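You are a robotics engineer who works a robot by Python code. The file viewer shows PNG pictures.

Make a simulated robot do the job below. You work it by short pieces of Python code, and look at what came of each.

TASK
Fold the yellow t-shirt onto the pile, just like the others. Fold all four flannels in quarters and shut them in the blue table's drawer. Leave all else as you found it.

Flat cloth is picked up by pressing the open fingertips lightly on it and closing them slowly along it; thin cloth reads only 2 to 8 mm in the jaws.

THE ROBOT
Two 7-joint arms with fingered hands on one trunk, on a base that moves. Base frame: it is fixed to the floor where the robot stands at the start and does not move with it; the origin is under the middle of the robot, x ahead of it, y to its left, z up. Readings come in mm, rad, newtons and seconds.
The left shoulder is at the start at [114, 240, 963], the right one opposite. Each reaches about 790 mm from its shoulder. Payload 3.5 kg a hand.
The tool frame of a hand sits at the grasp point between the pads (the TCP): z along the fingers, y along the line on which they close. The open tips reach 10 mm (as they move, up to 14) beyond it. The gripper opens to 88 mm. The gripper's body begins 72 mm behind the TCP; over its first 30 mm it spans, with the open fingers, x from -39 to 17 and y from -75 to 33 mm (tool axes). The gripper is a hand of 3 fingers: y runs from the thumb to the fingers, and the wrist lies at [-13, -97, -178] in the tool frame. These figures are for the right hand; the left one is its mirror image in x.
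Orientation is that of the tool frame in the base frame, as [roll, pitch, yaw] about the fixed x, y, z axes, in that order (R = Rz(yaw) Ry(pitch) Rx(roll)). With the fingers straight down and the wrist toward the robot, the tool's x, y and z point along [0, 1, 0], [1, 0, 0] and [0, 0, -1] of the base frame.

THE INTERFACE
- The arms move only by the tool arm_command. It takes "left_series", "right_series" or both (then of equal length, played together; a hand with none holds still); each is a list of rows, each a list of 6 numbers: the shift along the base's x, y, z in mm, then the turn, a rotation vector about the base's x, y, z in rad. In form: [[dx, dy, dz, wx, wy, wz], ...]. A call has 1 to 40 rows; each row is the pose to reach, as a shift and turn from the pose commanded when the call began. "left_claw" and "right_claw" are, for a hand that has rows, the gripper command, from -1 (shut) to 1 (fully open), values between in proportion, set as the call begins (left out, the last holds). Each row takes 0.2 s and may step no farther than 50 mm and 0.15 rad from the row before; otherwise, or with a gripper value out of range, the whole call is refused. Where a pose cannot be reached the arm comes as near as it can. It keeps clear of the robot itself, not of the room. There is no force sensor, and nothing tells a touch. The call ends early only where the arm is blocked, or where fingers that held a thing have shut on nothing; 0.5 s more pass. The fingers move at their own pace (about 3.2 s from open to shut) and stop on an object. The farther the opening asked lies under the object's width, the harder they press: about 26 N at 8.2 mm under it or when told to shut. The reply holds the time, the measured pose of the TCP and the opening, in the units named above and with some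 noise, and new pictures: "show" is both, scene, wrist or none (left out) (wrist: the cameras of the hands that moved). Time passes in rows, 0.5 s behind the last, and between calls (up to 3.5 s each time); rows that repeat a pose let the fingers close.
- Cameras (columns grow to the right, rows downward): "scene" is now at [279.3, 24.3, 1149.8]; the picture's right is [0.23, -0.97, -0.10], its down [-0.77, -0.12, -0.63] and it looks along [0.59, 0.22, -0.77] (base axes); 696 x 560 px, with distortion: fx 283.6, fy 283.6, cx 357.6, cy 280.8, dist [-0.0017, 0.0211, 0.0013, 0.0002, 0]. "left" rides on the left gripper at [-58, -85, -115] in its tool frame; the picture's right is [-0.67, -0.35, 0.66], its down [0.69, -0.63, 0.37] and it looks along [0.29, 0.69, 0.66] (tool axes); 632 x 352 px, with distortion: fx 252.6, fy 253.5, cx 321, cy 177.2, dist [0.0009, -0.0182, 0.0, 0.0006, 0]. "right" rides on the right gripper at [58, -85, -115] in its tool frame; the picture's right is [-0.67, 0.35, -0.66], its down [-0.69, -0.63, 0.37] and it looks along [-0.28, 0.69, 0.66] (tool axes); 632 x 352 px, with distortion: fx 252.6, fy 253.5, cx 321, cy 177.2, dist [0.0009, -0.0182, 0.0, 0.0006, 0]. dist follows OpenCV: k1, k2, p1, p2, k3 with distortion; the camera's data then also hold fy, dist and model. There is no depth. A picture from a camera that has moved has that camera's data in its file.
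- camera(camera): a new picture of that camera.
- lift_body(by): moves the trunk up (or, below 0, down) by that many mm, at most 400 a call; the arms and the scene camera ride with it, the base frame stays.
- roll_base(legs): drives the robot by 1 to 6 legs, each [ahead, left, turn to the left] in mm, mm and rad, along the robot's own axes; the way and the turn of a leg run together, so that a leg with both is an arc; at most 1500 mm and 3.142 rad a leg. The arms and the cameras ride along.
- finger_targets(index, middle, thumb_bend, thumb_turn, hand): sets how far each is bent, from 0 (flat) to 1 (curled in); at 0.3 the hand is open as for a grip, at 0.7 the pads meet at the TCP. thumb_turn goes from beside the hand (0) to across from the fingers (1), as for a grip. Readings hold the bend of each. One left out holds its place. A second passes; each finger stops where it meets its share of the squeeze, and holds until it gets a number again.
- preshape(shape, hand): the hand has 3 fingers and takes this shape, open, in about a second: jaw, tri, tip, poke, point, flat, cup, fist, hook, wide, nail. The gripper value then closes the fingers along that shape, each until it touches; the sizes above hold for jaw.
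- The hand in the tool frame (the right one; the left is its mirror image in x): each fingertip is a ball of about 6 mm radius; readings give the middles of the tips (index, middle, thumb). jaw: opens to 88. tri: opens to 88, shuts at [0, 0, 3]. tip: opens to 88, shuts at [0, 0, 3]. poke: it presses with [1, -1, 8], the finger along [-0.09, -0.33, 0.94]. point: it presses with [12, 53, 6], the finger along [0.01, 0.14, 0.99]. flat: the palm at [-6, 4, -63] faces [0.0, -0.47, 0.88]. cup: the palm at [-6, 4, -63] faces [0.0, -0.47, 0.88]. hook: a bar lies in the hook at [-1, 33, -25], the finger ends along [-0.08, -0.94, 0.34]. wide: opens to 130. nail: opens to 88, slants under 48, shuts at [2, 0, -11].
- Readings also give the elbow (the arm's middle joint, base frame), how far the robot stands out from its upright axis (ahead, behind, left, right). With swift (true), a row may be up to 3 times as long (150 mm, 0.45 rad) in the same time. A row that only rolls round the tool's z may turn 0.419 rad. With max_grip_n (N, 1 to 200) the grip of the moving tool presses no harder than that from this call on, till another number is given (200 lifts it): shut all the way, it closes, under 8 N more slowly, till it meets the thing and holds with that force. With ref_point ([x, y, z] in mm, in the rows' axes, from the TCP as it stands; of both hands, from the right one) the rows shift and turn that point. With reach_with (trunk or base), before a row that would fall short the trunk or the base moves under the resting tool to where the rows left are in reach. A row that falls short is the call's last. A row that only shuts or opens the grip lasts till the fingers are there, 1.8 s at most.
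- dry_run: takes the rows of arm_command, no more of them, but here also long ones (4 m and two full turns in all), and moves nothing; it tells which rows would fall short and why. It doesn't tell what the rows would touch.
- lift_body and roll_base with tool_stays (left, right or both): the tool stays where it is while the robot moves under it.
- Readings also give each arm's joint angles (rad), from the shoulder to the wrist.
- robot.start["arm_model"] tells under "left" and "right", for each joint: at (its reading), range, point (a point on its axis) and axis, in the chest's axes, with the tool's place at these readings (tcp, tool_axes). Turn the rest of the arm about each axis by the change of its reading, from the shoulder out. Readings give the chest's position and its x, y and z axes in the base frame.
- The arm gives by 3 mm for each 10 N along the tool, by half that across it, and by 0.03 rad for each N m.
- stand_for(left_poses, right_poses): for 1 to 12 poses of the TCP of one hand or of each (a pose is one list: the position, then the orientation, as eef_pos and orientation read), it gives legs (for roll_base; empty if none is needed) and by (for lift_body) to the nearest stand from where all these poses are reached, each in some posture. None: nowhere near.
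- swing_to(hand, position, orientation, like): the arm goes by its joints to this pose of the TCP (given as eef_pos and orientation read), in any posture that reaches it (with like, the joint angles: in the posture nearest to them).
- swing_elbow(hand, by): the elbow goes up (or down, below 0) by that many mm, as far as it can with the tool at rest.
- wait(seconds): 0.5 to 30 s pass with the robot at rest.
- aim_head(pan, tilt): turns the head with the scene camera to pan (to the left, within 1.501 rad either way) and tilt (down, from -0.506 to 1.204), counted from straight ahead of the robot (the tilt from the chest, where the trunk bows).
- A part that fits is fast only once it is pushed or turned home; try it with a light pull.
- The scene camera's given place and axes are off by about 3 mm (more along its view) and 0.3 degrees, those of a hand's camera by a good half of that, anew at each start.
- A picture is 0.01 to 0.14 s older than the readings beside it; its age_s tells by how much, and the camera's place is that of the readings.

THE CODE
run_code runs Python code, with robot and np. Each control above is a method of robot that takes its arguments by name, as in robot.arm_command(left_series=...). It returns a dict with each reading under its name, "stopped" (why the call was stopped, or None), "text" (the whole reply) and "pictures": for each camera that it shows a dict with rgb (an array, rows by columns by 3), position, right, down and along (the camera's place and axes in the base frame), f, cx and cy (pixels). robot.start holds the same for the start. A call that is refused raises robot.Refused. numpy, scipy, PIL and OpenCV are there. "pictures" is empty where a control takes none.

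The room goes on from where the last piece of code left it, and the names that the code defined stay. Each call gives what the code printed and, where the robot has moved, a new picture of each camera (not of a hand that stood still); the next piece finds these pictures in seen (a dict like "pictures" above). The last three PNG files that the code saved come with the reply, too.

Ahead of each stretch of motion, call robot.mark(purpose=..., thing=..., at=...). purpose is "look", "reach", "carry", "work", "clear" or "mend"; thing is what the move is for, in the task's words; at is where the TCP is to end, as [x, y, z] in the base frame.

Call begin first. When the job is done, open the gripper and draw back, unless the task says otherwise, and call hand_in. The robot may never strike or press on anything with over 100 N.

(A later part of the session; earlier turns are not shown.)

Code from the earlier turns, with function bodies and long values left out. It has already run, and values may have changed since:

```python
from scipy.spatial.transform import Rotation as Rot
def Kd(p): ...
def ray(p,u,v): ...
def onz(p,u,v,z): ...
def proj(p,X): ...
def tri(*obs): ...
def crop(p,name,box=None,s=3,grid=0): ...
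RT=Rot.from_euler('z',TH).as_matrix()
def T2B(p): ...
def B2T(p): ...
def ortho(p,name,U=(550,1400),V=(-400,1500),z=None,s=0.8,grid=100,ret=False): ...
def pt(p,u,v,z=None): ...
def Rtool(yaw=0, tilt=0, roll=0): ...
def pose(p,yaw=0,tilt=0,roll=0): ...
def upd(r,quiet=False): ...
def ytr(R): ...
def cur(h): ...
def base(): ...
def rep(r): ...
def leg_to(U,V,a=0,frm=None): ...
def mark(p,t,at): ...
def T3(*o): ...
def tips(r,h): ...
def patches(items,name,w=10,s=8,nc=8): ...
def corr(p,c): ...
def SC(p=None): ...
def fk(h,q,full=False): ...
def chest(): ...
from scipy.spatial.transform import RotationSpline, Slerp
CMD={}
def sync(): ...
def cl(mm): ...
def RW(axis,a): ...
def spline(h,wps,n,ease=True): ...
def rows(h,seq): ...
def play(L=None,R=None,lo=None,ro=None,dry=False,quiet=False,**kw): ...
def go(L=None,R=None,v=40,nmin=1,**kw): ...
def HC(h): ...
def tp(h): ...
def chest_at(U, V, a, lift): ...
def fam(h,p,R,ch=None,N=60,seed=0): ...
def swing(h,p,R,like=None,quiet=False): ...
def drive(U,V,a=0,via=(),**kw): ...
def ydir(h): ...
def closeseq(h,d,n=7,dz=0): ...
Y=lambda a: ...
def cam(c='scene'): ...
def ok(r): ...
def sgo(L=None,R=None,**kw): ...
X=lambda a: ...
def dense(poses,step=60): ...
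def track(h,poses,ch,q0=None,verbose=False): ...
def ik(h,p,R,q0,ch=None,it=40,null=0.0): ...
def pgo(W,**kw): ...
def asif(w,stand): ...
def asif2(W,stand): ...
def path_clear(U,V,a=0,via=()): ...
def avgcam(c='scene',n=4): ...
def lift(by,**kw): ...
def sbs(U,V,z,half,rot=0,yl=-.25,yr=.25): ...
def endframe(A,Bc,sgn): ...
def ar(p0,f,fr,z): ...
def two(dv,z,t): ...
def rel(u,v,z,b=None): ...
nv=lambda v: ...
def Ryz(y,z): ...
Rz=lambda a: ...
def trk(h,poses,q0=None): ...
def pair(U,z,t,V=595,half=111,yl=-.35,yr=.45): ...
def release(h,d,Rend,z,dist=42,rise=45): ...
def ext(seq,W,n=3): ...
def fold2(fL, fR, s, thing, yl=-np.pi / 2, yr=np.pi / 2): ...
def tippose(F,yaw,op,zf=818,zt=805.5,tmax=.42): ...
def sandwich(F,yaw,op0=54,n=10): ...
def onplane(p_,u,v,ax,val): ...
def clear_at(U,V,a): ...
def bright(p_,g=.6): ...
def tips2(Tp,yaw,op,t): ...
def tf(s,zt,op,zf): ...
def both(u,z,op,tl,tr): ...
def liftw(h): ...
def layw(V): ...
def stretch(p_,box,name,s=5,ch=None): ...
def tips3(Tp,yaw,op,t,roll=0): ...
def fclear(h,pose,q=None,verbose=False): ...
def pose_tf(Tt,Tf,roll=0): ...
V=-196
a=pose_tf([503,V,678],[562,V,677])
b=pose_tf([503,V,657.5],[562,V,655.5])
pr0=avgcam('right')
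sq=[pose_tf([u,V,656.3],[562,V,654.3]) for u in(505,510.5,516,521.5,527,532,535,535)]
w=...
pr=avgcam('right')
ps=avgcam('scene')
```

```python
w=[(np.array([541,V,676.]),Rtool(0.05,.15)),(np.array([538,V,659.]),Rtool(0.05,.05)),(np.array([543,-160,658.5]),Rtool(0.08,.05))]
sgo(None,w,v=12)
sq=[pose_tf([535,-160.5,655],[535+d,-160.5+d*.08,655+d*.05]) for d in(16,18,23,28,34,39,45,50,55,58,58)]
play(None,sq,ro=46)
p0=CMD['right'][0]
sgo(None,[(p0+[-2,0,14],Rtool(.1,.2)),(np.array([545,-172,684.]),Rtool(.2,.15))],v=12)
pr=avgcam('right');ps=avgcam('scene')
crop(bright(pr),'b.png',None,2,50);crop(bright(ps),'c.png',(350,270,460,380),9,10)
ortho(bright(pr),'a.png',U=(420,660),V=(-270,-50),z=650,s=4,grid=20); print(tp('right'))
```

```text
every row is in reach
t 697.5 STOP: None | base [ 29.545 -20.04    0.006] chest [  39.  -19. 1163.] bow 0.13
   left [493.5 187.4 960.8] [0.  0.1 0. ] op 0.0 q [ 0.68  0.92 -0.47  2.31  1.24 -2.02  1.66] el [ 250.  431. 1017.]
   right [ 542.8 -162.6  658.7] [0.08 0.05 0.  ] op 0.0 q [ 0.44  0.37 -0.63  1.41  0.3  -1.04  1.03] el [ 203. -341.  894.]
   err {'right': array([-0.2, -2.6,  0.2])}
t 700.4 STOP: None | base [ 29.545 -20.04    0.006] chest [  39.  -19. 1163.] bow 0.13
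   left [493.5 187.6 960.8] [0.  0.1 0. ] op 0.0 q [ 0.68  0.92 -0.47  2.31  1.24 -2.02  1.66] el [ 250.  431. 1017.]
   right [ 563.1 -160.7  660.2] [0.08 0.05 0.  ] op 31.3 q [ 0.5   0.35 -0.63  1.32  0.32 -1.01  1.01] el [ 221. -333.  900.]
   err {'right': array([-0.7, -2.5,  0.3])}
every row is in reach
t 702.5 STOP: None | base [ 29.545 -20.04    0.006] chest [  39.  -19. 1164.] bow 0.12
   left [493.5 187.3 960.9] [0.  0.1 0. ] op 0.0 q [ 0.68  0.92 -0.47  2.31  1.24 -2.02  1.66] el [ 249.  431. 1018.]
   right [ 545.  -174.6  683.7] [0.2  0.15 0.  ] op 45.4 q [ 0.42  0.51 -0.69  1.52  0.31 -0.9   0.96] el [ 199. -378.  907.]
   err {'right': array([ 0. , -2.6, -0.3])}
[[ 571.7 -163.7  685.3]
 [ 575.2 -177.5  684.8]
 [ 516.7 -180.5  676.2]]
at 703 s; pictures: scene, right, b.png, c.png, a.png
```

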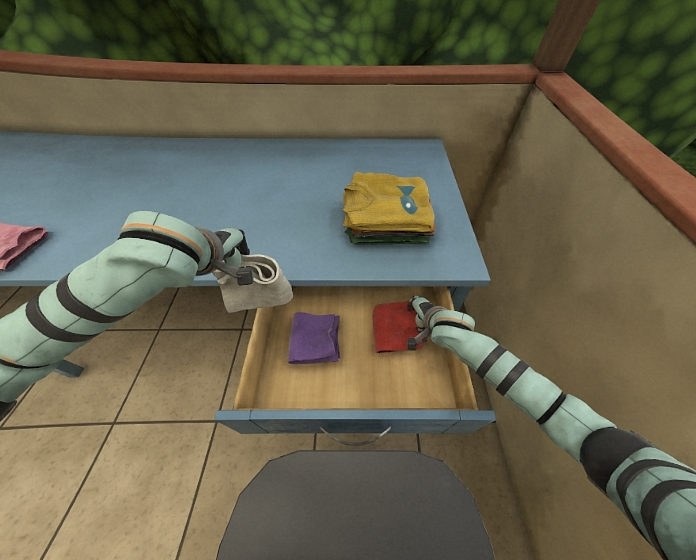

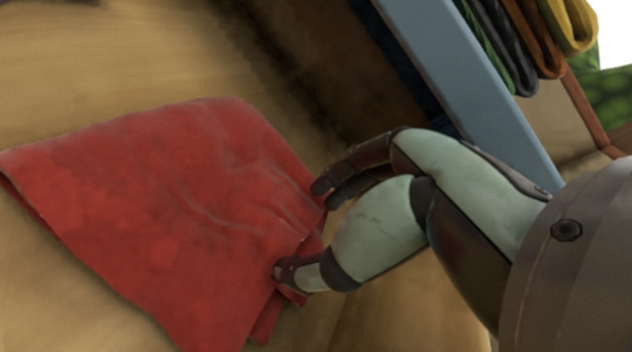

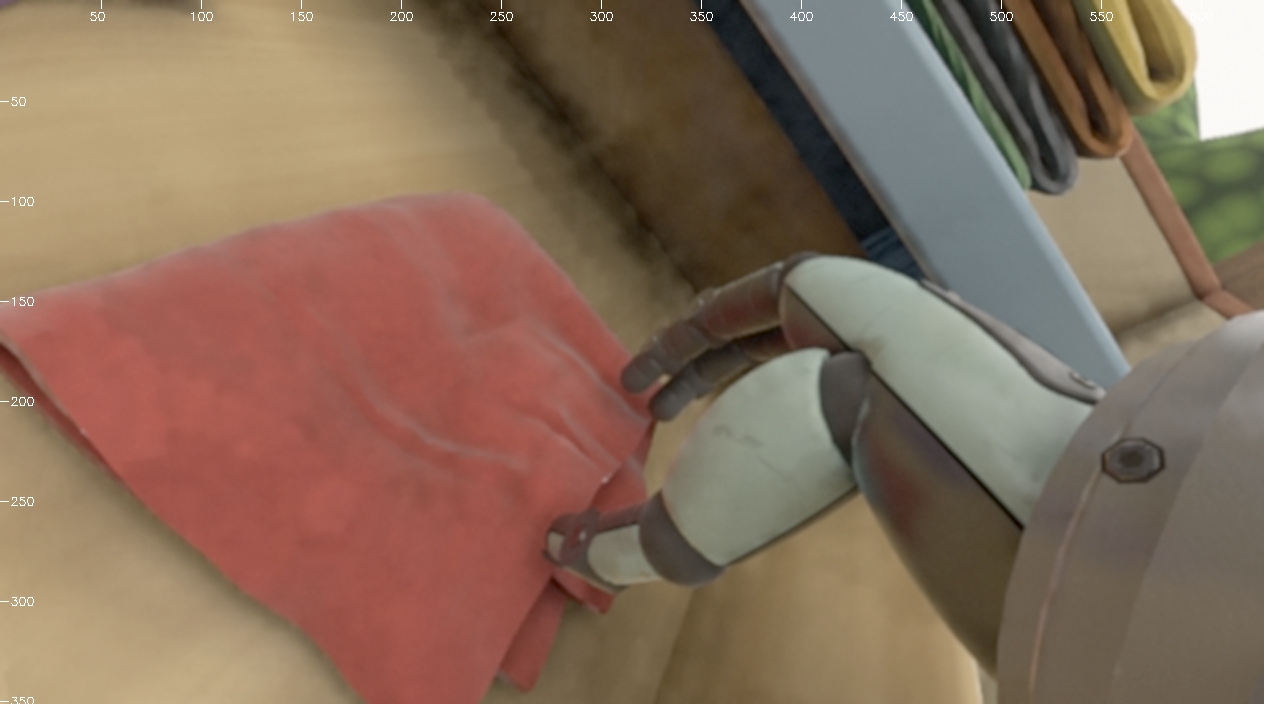

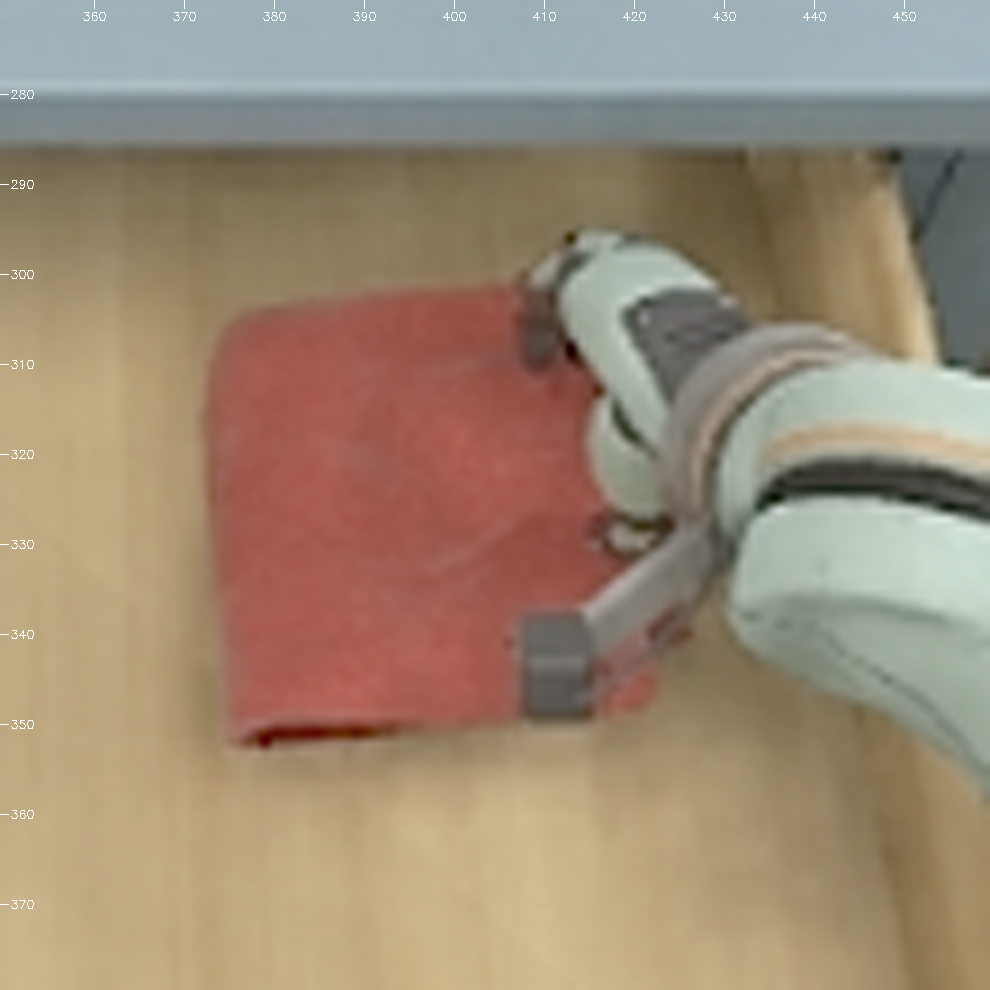

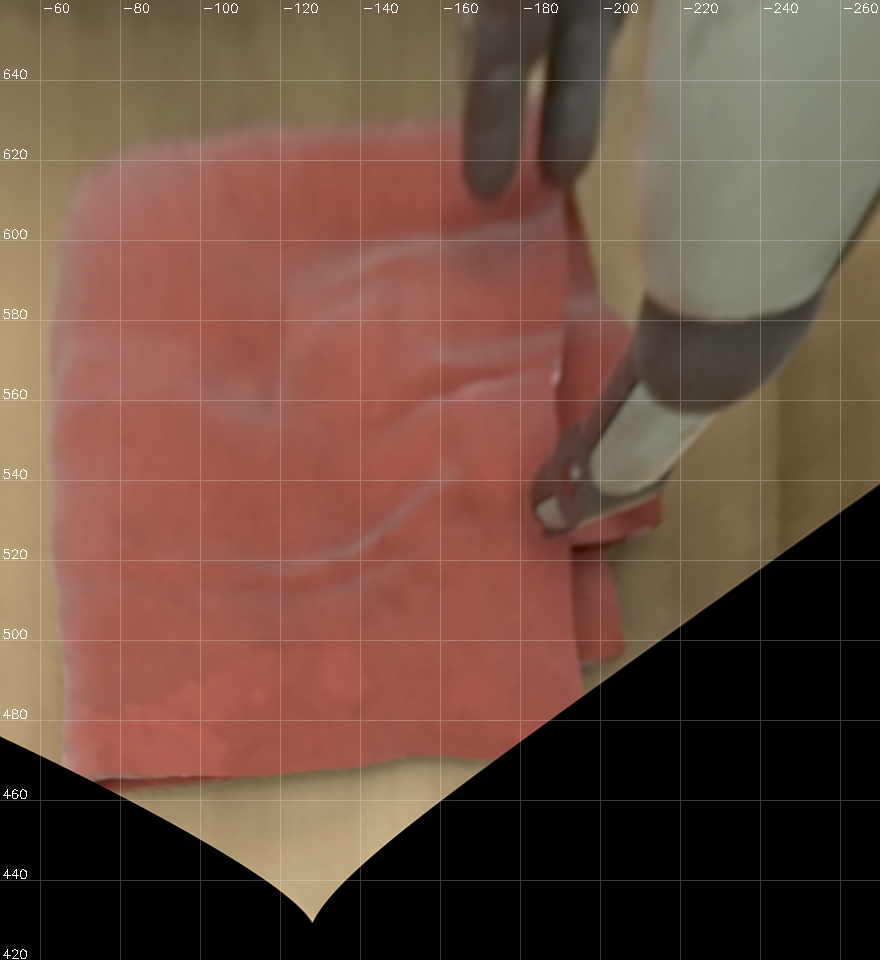

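```python
Tt=np.array([533,-200.5,650.]); F0=np.array([573,-173.5,656.]); F1=np.array([602,-178,656.])
a=pose_tf(Tt+[0,0,24],F0+[0,0,24],-.15); b=pose_tf(Tt,F0,-.15)
mark('work','red flannel',b[0])
sgo(None,[a,b],v=22,ro=36); print(tp('right'))
pr=avgcam('right'); crop(bright(pr),'a.png',(150,100,450,352),4,50)
```

```text
every row is in reach
t 704.7 STOP: None | base [ 29.545 -20.04    0.006] chest [  39.  -19. 1164.] bow 0.13
   left [493.5 187.3 960.9] [0.  0.1 0. ] op 0.0 q [ 0.68  0.92 -0.47  2.31  1.24 -2.02  1.66] el [ 249.  431. 1018.]
   right [ 552.  -189.4  656.1] [ 0.59  0.12 -0.15] op 35.6 q [ 0.57  0.64 -0.93  1.37  0.48 -0.58  0.57] el [ 236. -403.  941.]
   err {'right': array([-0.4, -2.6, -0.3])}
[[ 568.8 -172.1  656.3]
 [ 577.3 -183.9  657.6]
 [ 532.4 -203.2  650.9]]
at 705 s; pictures: scene, right, a.png
```

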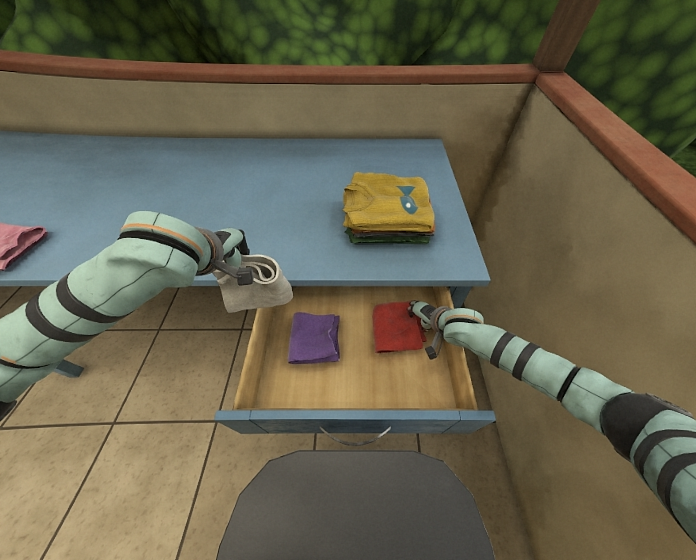

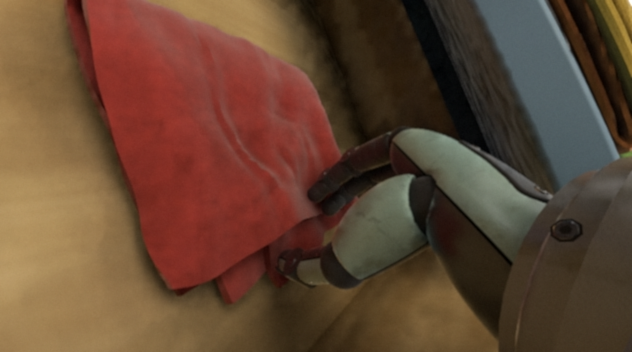

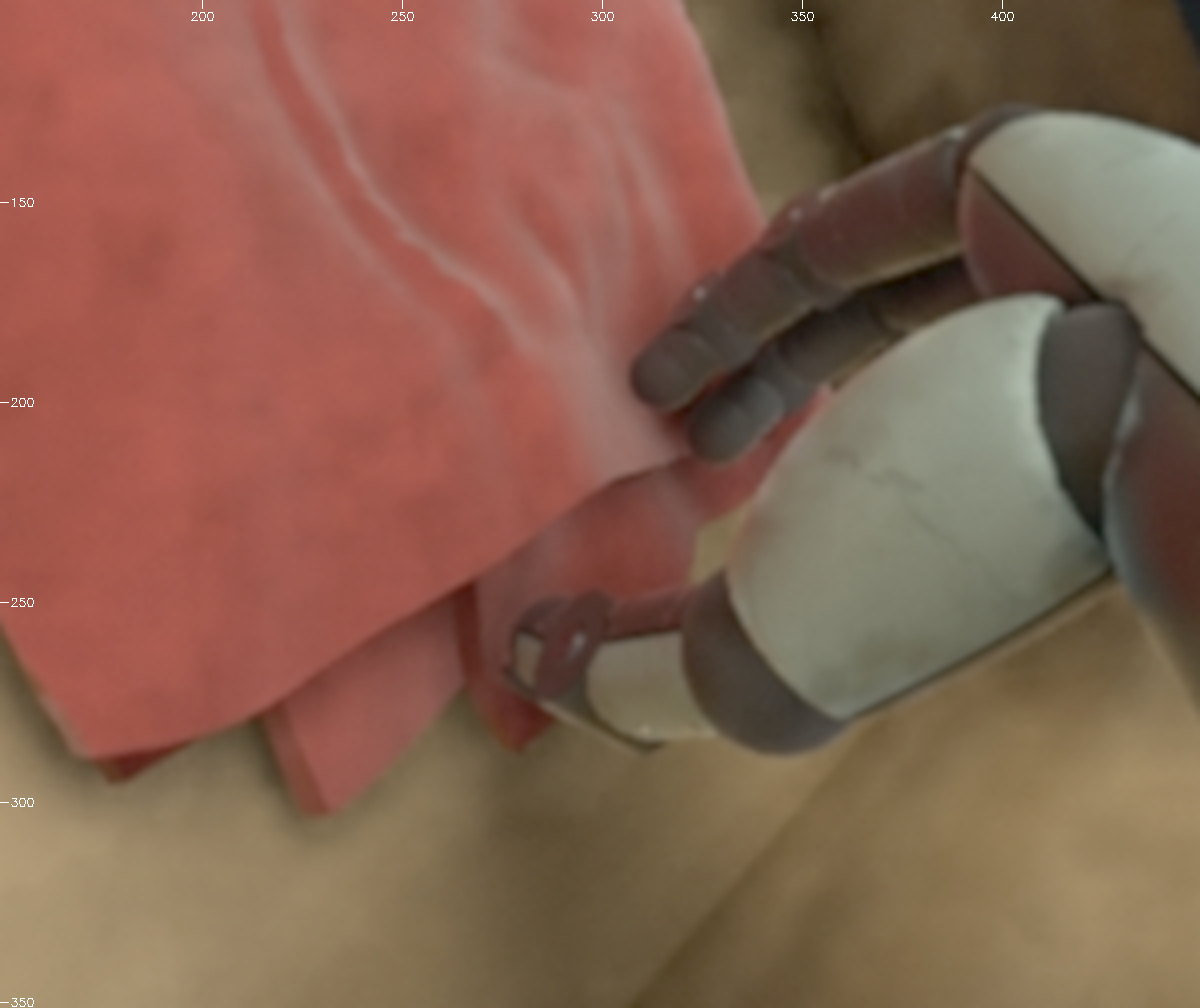

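```python
Ts=[(533,-200,646.5),(530,-200,645),(526,-200,645),(522,-200,645.5),(518,-200,646),(514,-200,646.5),(511,-200,647),(509,-200,647),(509,-200,647)]
Fs=[(573,-173.5,656),(575,-174,656),(577,-174.5,656),(579,-175,656),(581,-175.5,656),(583,-176,656),(585,-176.5,656),(587,-177,656),(587,-177,656)]
sq=[pose_tf(t_,f_,-.2) for t_,f_ in zip(Ts,Fs)]
play(None,sq,ro=68); print(tp('right'))
pr=avgcam('right');ps=avgcam('scene')
crop(bright(pr),'b.png',None,2,50);crop(bright(ps),'c.png',(350,270,460,380),9,10)
ortho(bright(pr),'a.png',U=(420,660),V=(-270,-50),z=645,s=4,grid=20)
```

```text
t 706.9 STOP: None | base [ 29.545 -20.04    0.006] chest [  39.  -19. 1164.] bow 0.13
   left [493.6 187.5 960.8] [0.  0.1 0. ] op 0.0 q [ 0.68  0.92 -0.47  2.31  1.24 -2.02  1.66] el [ 249.  431. 1017.]
   right [ 546.9 -190.6  654.7] [ 0.28  0.11 -0.2 ] op 59.8 q [ 0.4   0.41 -0.64  1.41  0.18 -0.92  0.8 ] el [ 193. -352.  894.]
   err {'right': array([-0.6, -2.7, -0.2])}
[[ 580.8 -176.4  654.8]
 [ 582.  -189.3  657.6]
 [ 513.6 -200.7  648.4]]
at 707 s; pictures: scene, right, b.png, c.png, a.png
```

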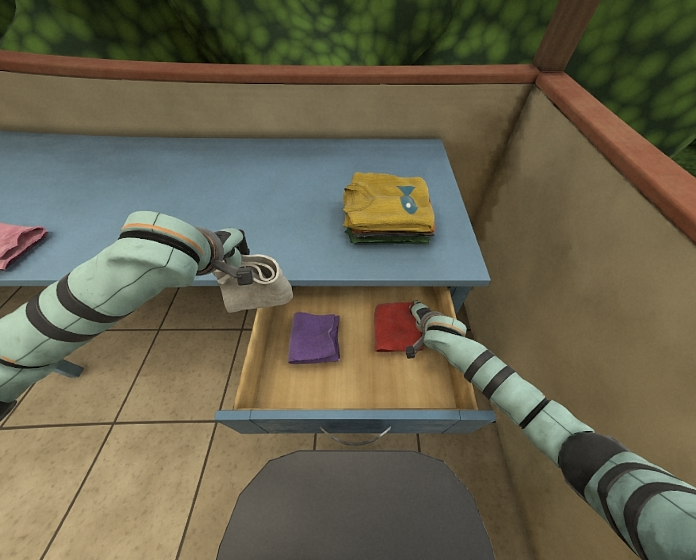

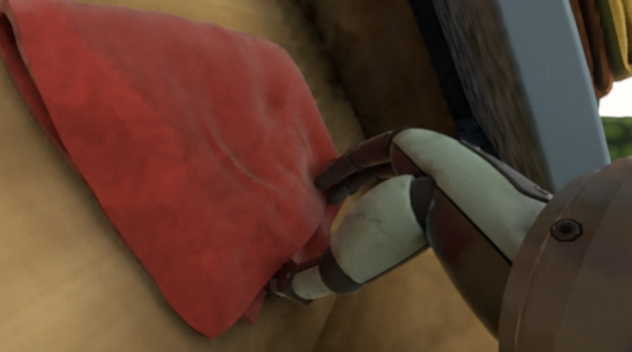

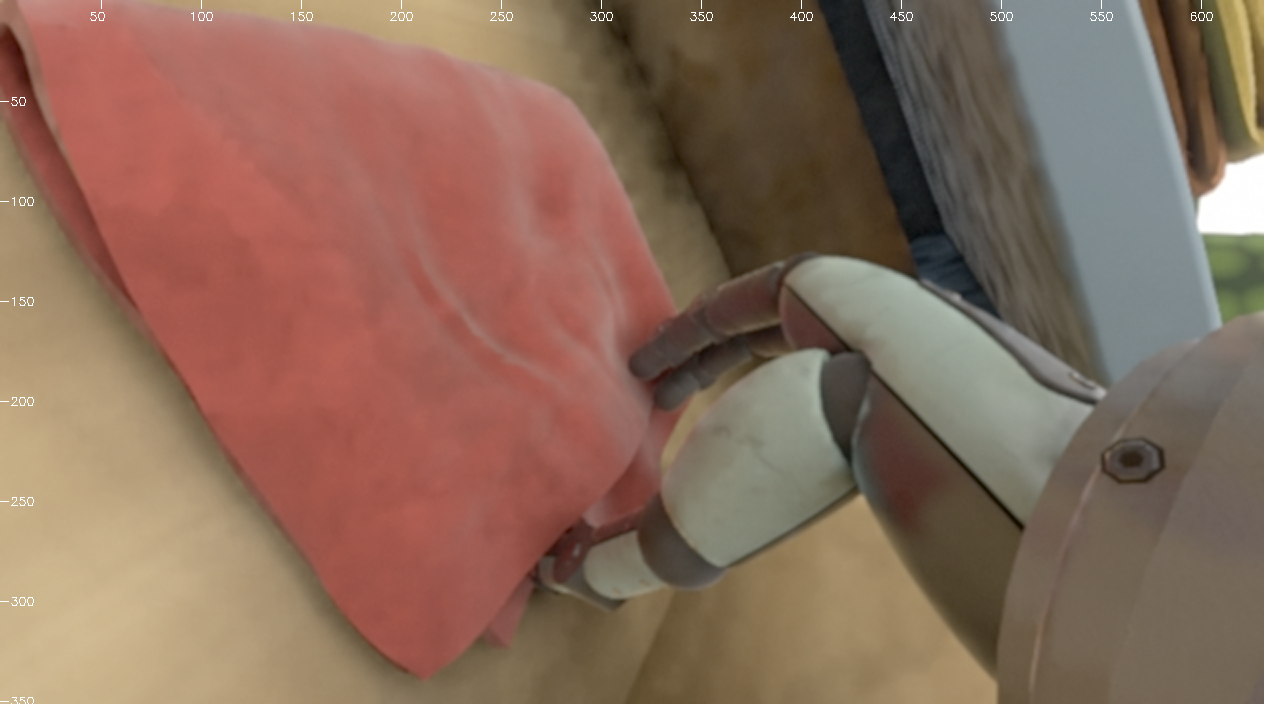

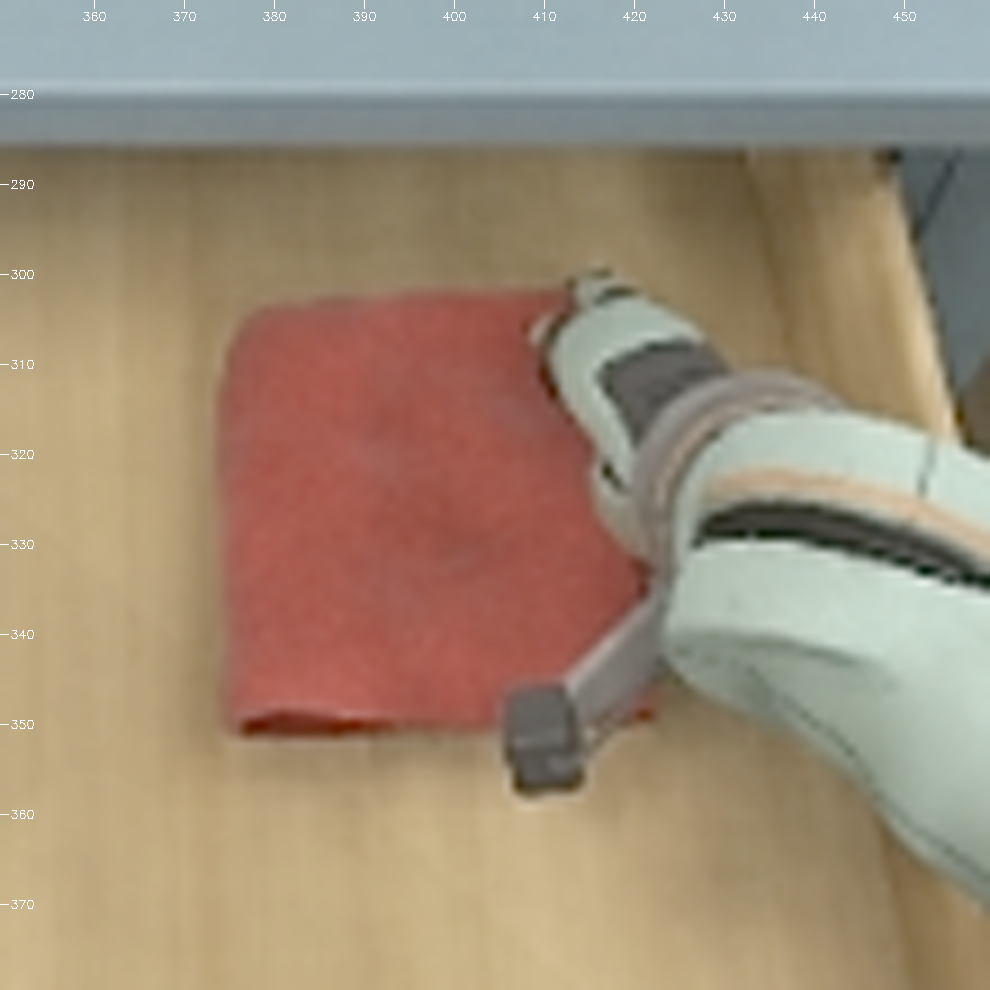

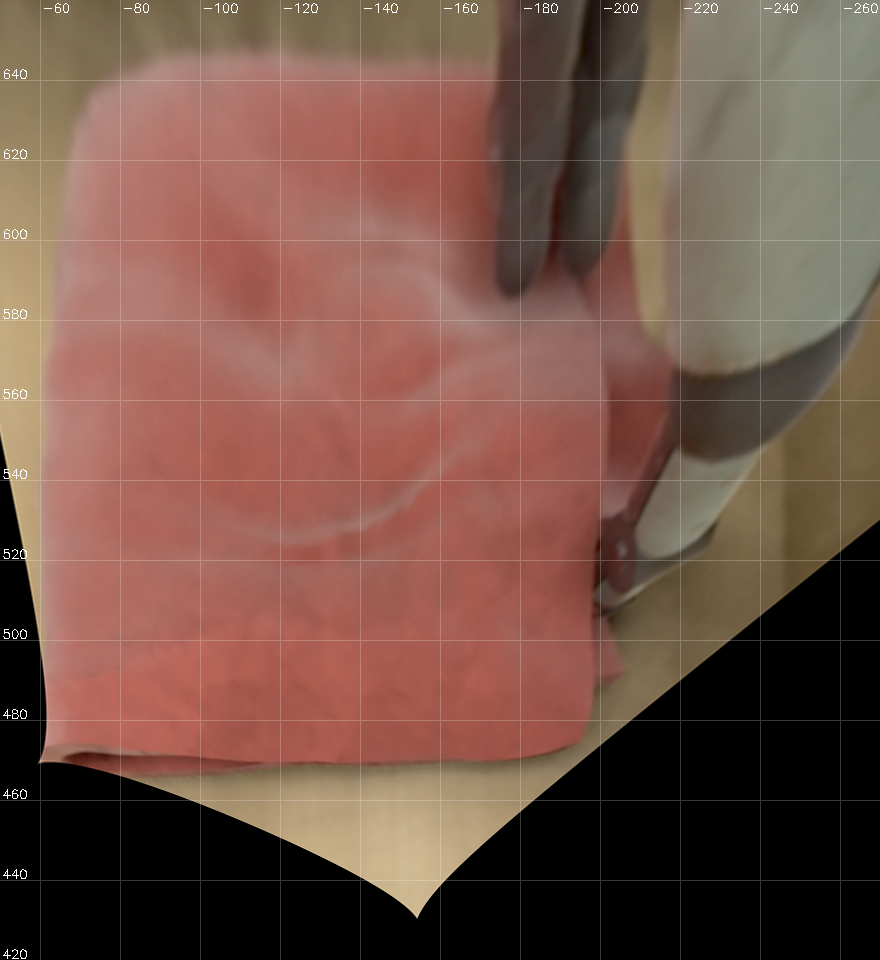

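```python
V=-206.5
p0,R0=CMD['right']
a=pose_tf([510,V-3,668],[552,V-1,682],-.1); b=pose_tf([510,V,641.5],[549,V,653],-.1)
sq=[(p0+[0,-5,10],R0),(p0+[-3,-10,22],R0)]
sq+=[(sq[1][0]+(a[0]-sq[1][0])*f,Slerp([0,1],Rot.from_matrix([R0,a[1]]))(f).as_matrix()) for f in(.25,.5,.75,1)]
sq+=[(a[0]+(b[0]-a[0])*f,b[1]) for f in(.25,.55,.8,1)]
print(fclear('right',b))
mark('reach','red flannel',b[0])
play(None,sq,ro=27); print(tp('right'))
pr=avgcam('right'); crop(bright(pr),'a.png',(150,100,450,352),4,50)
```

```text
{'e': np.float64(0.0), 'wrist': array([ 385., -201.,  794.]), 'elbow': array([ 138., -326.,  870.]), 'axis_clear': np.float64(52.0), 'q': array([ 0.22,  0.28, -0.49,  1.44, -0.26, -0.83,  1.11])}
t: 708.1
left_eef_pos: [410.8, 331.1, 961.0]
left_orientation: [3.039, -0.002, 1.889]
left_opening: 0.0
left_shape: jaw
left_bend: [0.7, 0.71, 0.67, 1.0]
left_fingertips: [[-4.1, 2.0, 3.3], [9.3, 2.8, 3.3], [0.7, -15.5, 4.8]]
left_joint angles: [0.677, 0.92, -0.469, 2.307, 1.239, -2.016, 1.663]
left_elbow: [103.0, 487.0, 1017.0]
right_eef_pos: [573.5, -29.7, 678.2]
right_orientation: [2.905, 0.146, 2.004]
right_opening: 28.8
right_shape: jaw
right_bend: [0.56, 0.55, 0.58, 1.0]
right_fingertips: [[5.8, 21.8, 3.3], [-8.6, 21.8, 4.6], [0.2, -21.3, 2.6]]
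right_joint angles: [0.283, 0.41, -0.557, 1.557, 0.014, -0.918, 0.951]
right_elbow: [261.0, -293.0, 885.0]
right joints allow a turn about the tool's z of: [0.873, -1.047]
trunk travel left (down, up): [-240.0, 214.0]
robot x, y, heading: [34.3, -9.9, 0.321]
stands out: [550.0, 260.0, 520.0, 420.0]
chest position: [42.7, -5.8, 1163.7]
chest axes: [[0.9422, 0.311, -0.1244], [-0.3135, 0.9496, -0.0004], [0.118, 0.0394, 0.9922]]
head pan, tilt: [0.0, 0.801]
stopped in row 5 (right hand): the held thing left the tool; the commanded pose is now the measured one
t 708.1 STOP: stopped in row 5 (right hand): the held thing left the tool; the commanded pose is now the measured one | base [ 29.545 -20.04    0.006] chest [  39.  -19. 1164.] bow 0.12
   left [493.2 187.5 961. ] [0.  0.1 0. ] op 0.0 q [ 0.68  0.92 -0.47  2.31  1.24 -2.02  1.66] el [ 249.  431. 1017.]
   right [ 536.1 -205.9  678.2] [ 0.15  0.23 -0.15] op 28.8 q [ 0.28  0.41 -0.56  1.56  0.01 -0.92  0.95] el [ 157. -359.  885.]
ERR {'right': array([ 7.6,  0.2, 27.6])}
Traceback (most recent call last):
  File "code239", line 9, in <module>
    play(None,sq,ro=27); print(tp('right'))
    ~~~~^^^^^^^^^^^^^^^
  File "code14", line 41, in play
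    print(r['text']); rep(r); print('ERR',err); sync(); raise RuntimeError('stopped')
                                                        ^^^^^^^^^^^^^^^^^^^^^^^^^^^^^
RuntimeError: stopped
at 708 s; pictures: scene, right
```

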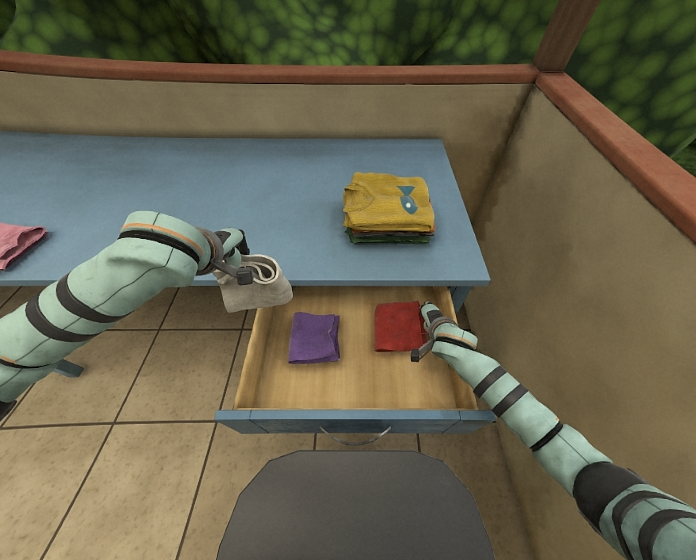

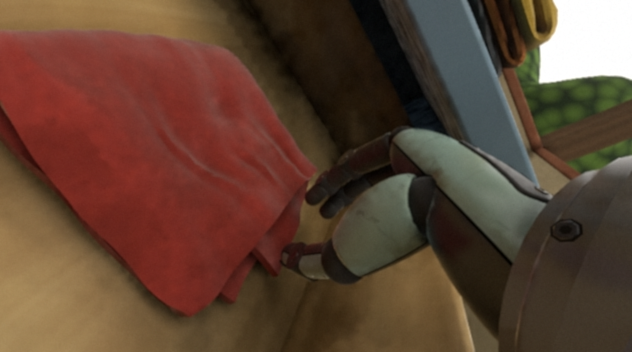

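```python
pr=avgcam('right');ps=avgcam('scene')
crop(bright(pr),'b.png',(100,80,400,352),4,20);crop(bright(ps),'c.png',(350,270,460,380),9,10)
ortho(bright(pr),'a.png',U=(420,660),V=(-270,-50),z=650,s=4,grid=20); print(B2T(pr['position']))
```

```text
[ 419.911 -149.206  760.296]
at 708 s; pictures: b.png, c.png, a.png
```

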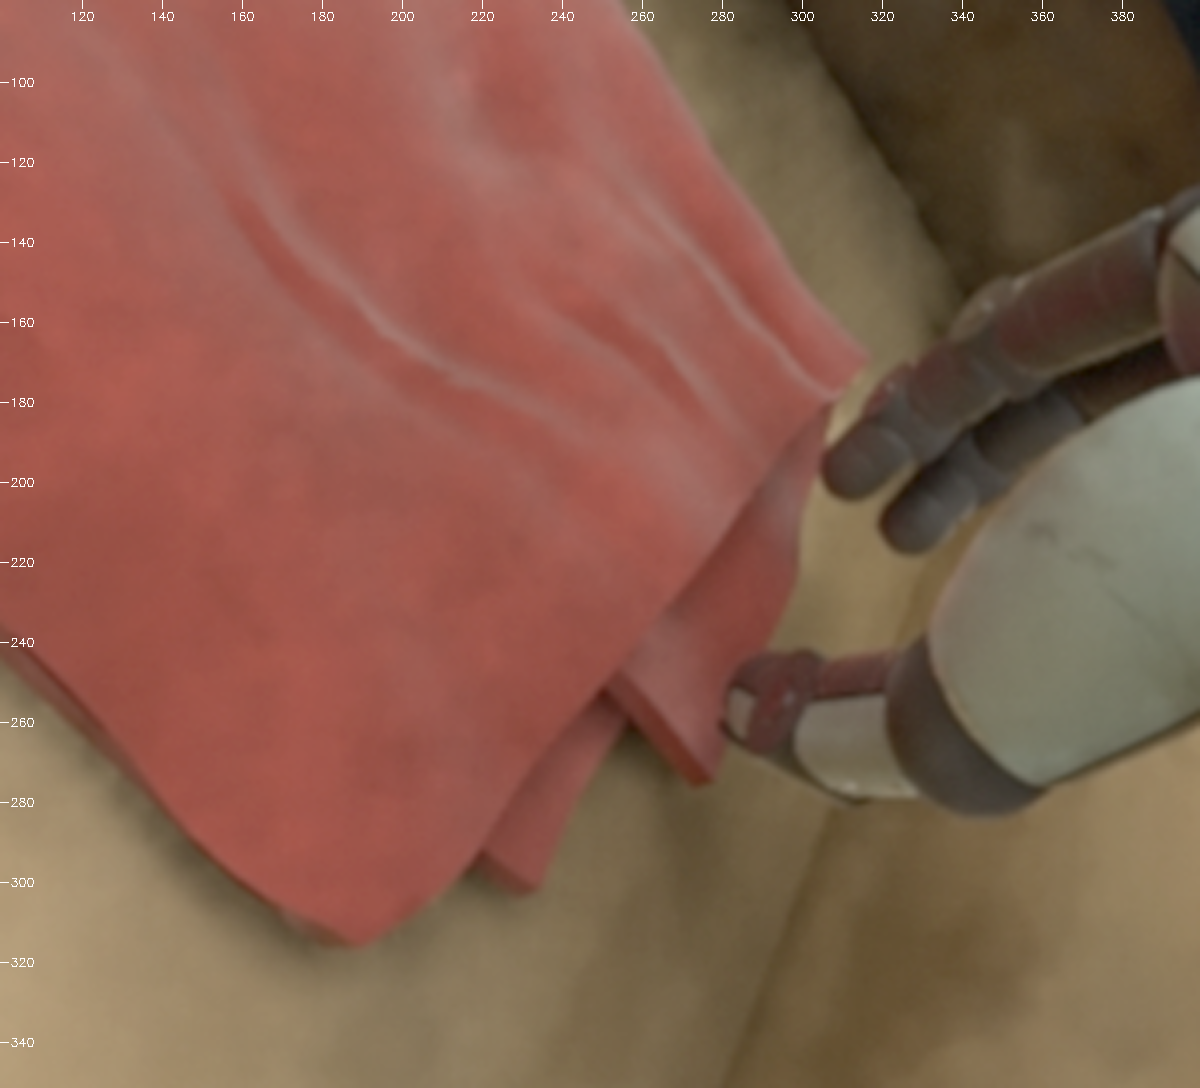

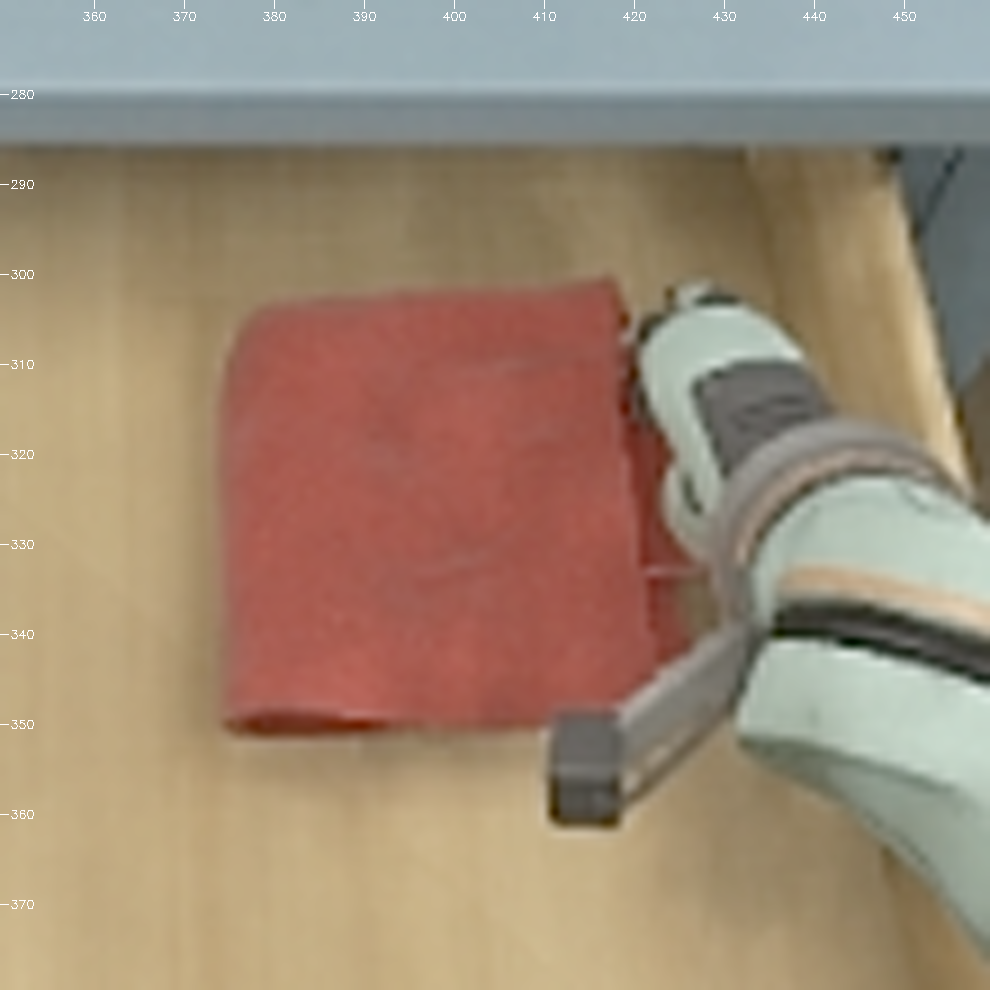

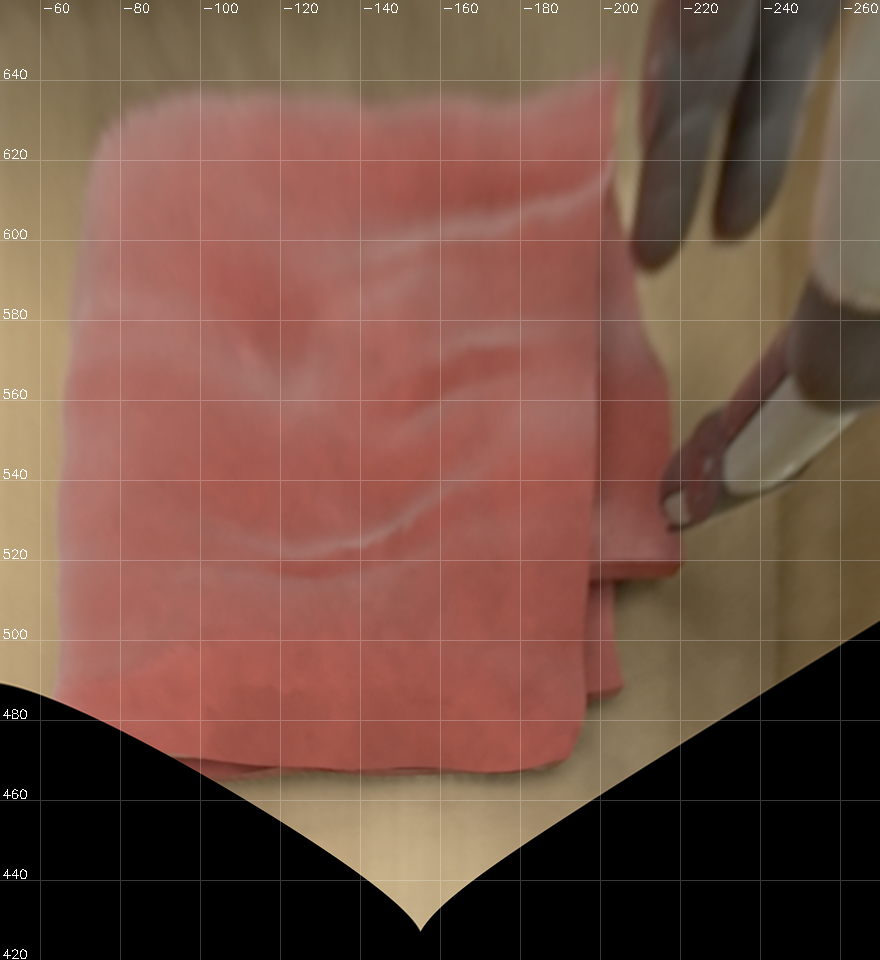

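```python
V=-212.5
b=pose_tf([506,V-1,640.5],[546,V+1,651.5],-.1)
print(fclear('right',b))
sgo(None,[(b[0]+[0,0,14],b[1]),b],v=14); print(tp('right'))
sq=[pose_tf([ut,V-.5,zt],[uf,V+.5,zf],-.1) for ut,zt,uf,zf in[(508,640.5,544,651),(511,641,541.5,650),(514,642,539,649.5),(517,644,536.5,649.8),(519,646,534,650.4),(520,648,533,651.8),(520,648,533,651.8),(520,648,533,651.8)]]
play(None,sq,ro=0,max_grip_n=10); print(tp('right'))
p0,R0=CMD['right']
mark('work','red flannel',p0+[-22,6,6])
sgo(None,[(p0+[-22,6,6],Rtool(-.1,.1,-.1))],v=6); print(tp('right'))
pr=avgcam('right');ps=avgcam('scene')
crop(bright(pr),'b.png',(100,80,400,352),4,20);crop(bright(ps),'c.png',(350,270,460,380),9,10)
ortho(bright(pr),'a.png',U=(420,660),V=(-270,-50),z=650,s=4,grid=20); print(B2T(pr['position']))
```

```text
{'e': np.float64(0.0), 'wrist': array([ 384., -214.,  796.]), 'elbow': array([ 140., -343.,  875.]), 'axis_clear': np.float64(55.0), 'q': array([ 0.23,  0.34, -0.52,  1.46, -0.17, -0.81,  1.07])}
every row is in reach
t 709.3 STOP: None | base [ 29.545 -20.04    0.006] chest [  39.  -19. 1164.] bow 0.12
   left [493.5 187.4 961. ] [0.  0.1 0. ] op 0.0 q [ 0.68  0.92 -0.47  2.31  1.24 -2.02  1.66] el [ 250.  431. 1017.]
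   right [ 525.1 -212.4  649.7] [ 0.05  0.27 -0.1 ] op 26.3 q [ 0.22  0.34 -0.51  1.48 -0.17 -0.81  1.06] el [ 137. -343.  875.]
   err {'right': array([ 0.1, -0.2,  0.3])}
[[ 544.7 -207.1  650. ]
 [ 545.6 -219.9  652.4]
 [ 507.2 -213.7  641.2]]
t 711.4 STOP: None | base [ 29.545 -20.04    0.006] chest [  39.  -19. 1164.] bow 0.12
   left [493.5 187.4 960.9] [0.  0.1 0. ] op 0.0 q [ 0.68  0.92 -0.47  2.31  1.24 -2.02  1.66] el [ 250.  431. 1017.]
   right [ 526.  -212.4  653.6] [ 0.07  0.29 -0.1 ] op 0.0 q [ 0.22  0.36 -0.52  1.49 -0.18 -0.78  1.05] el [ 136. -347.  876.]
   err {'right': array([ 0.5, -0.2,  0.4])}
[[ 528.3 -207.8  650.2]
 [ 532.2 -221.7  650.8]
 [ 517.  -213.1  647.7]]
every row is in reach
t 714.9 STOP: None | base [ 29.545 -20.04    0.006] chest [  39.  -19. 1163.] bow 0.13
   left [493.5 187.4 960.9] [0.  0.1 0. ] op 0.0 q [ 0.68  0.92 -0.47  2.31  1.24 -2.02  1.66] el [ 250.  431. 1017.]
   right [ 503.2 -206.2  659.1] [-0.1  0.1 -0.1] op 0.0 q [ 0.21  0.25 -0.44  1.57  0.01 -1.17  1.06] el [ 134. -318.  867.]
   err {'right': array([-0.3, -0. , -0.1])}
[[ 505.4 -204.1  656.1]
 [ 505.3 -215.6  656.8]
 [ 493.7 -205.8  655. ]]
[ 415.561 -128.59   757.897]
at 715 s; pictures: scene, right, b.png, c.png, a.png
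```

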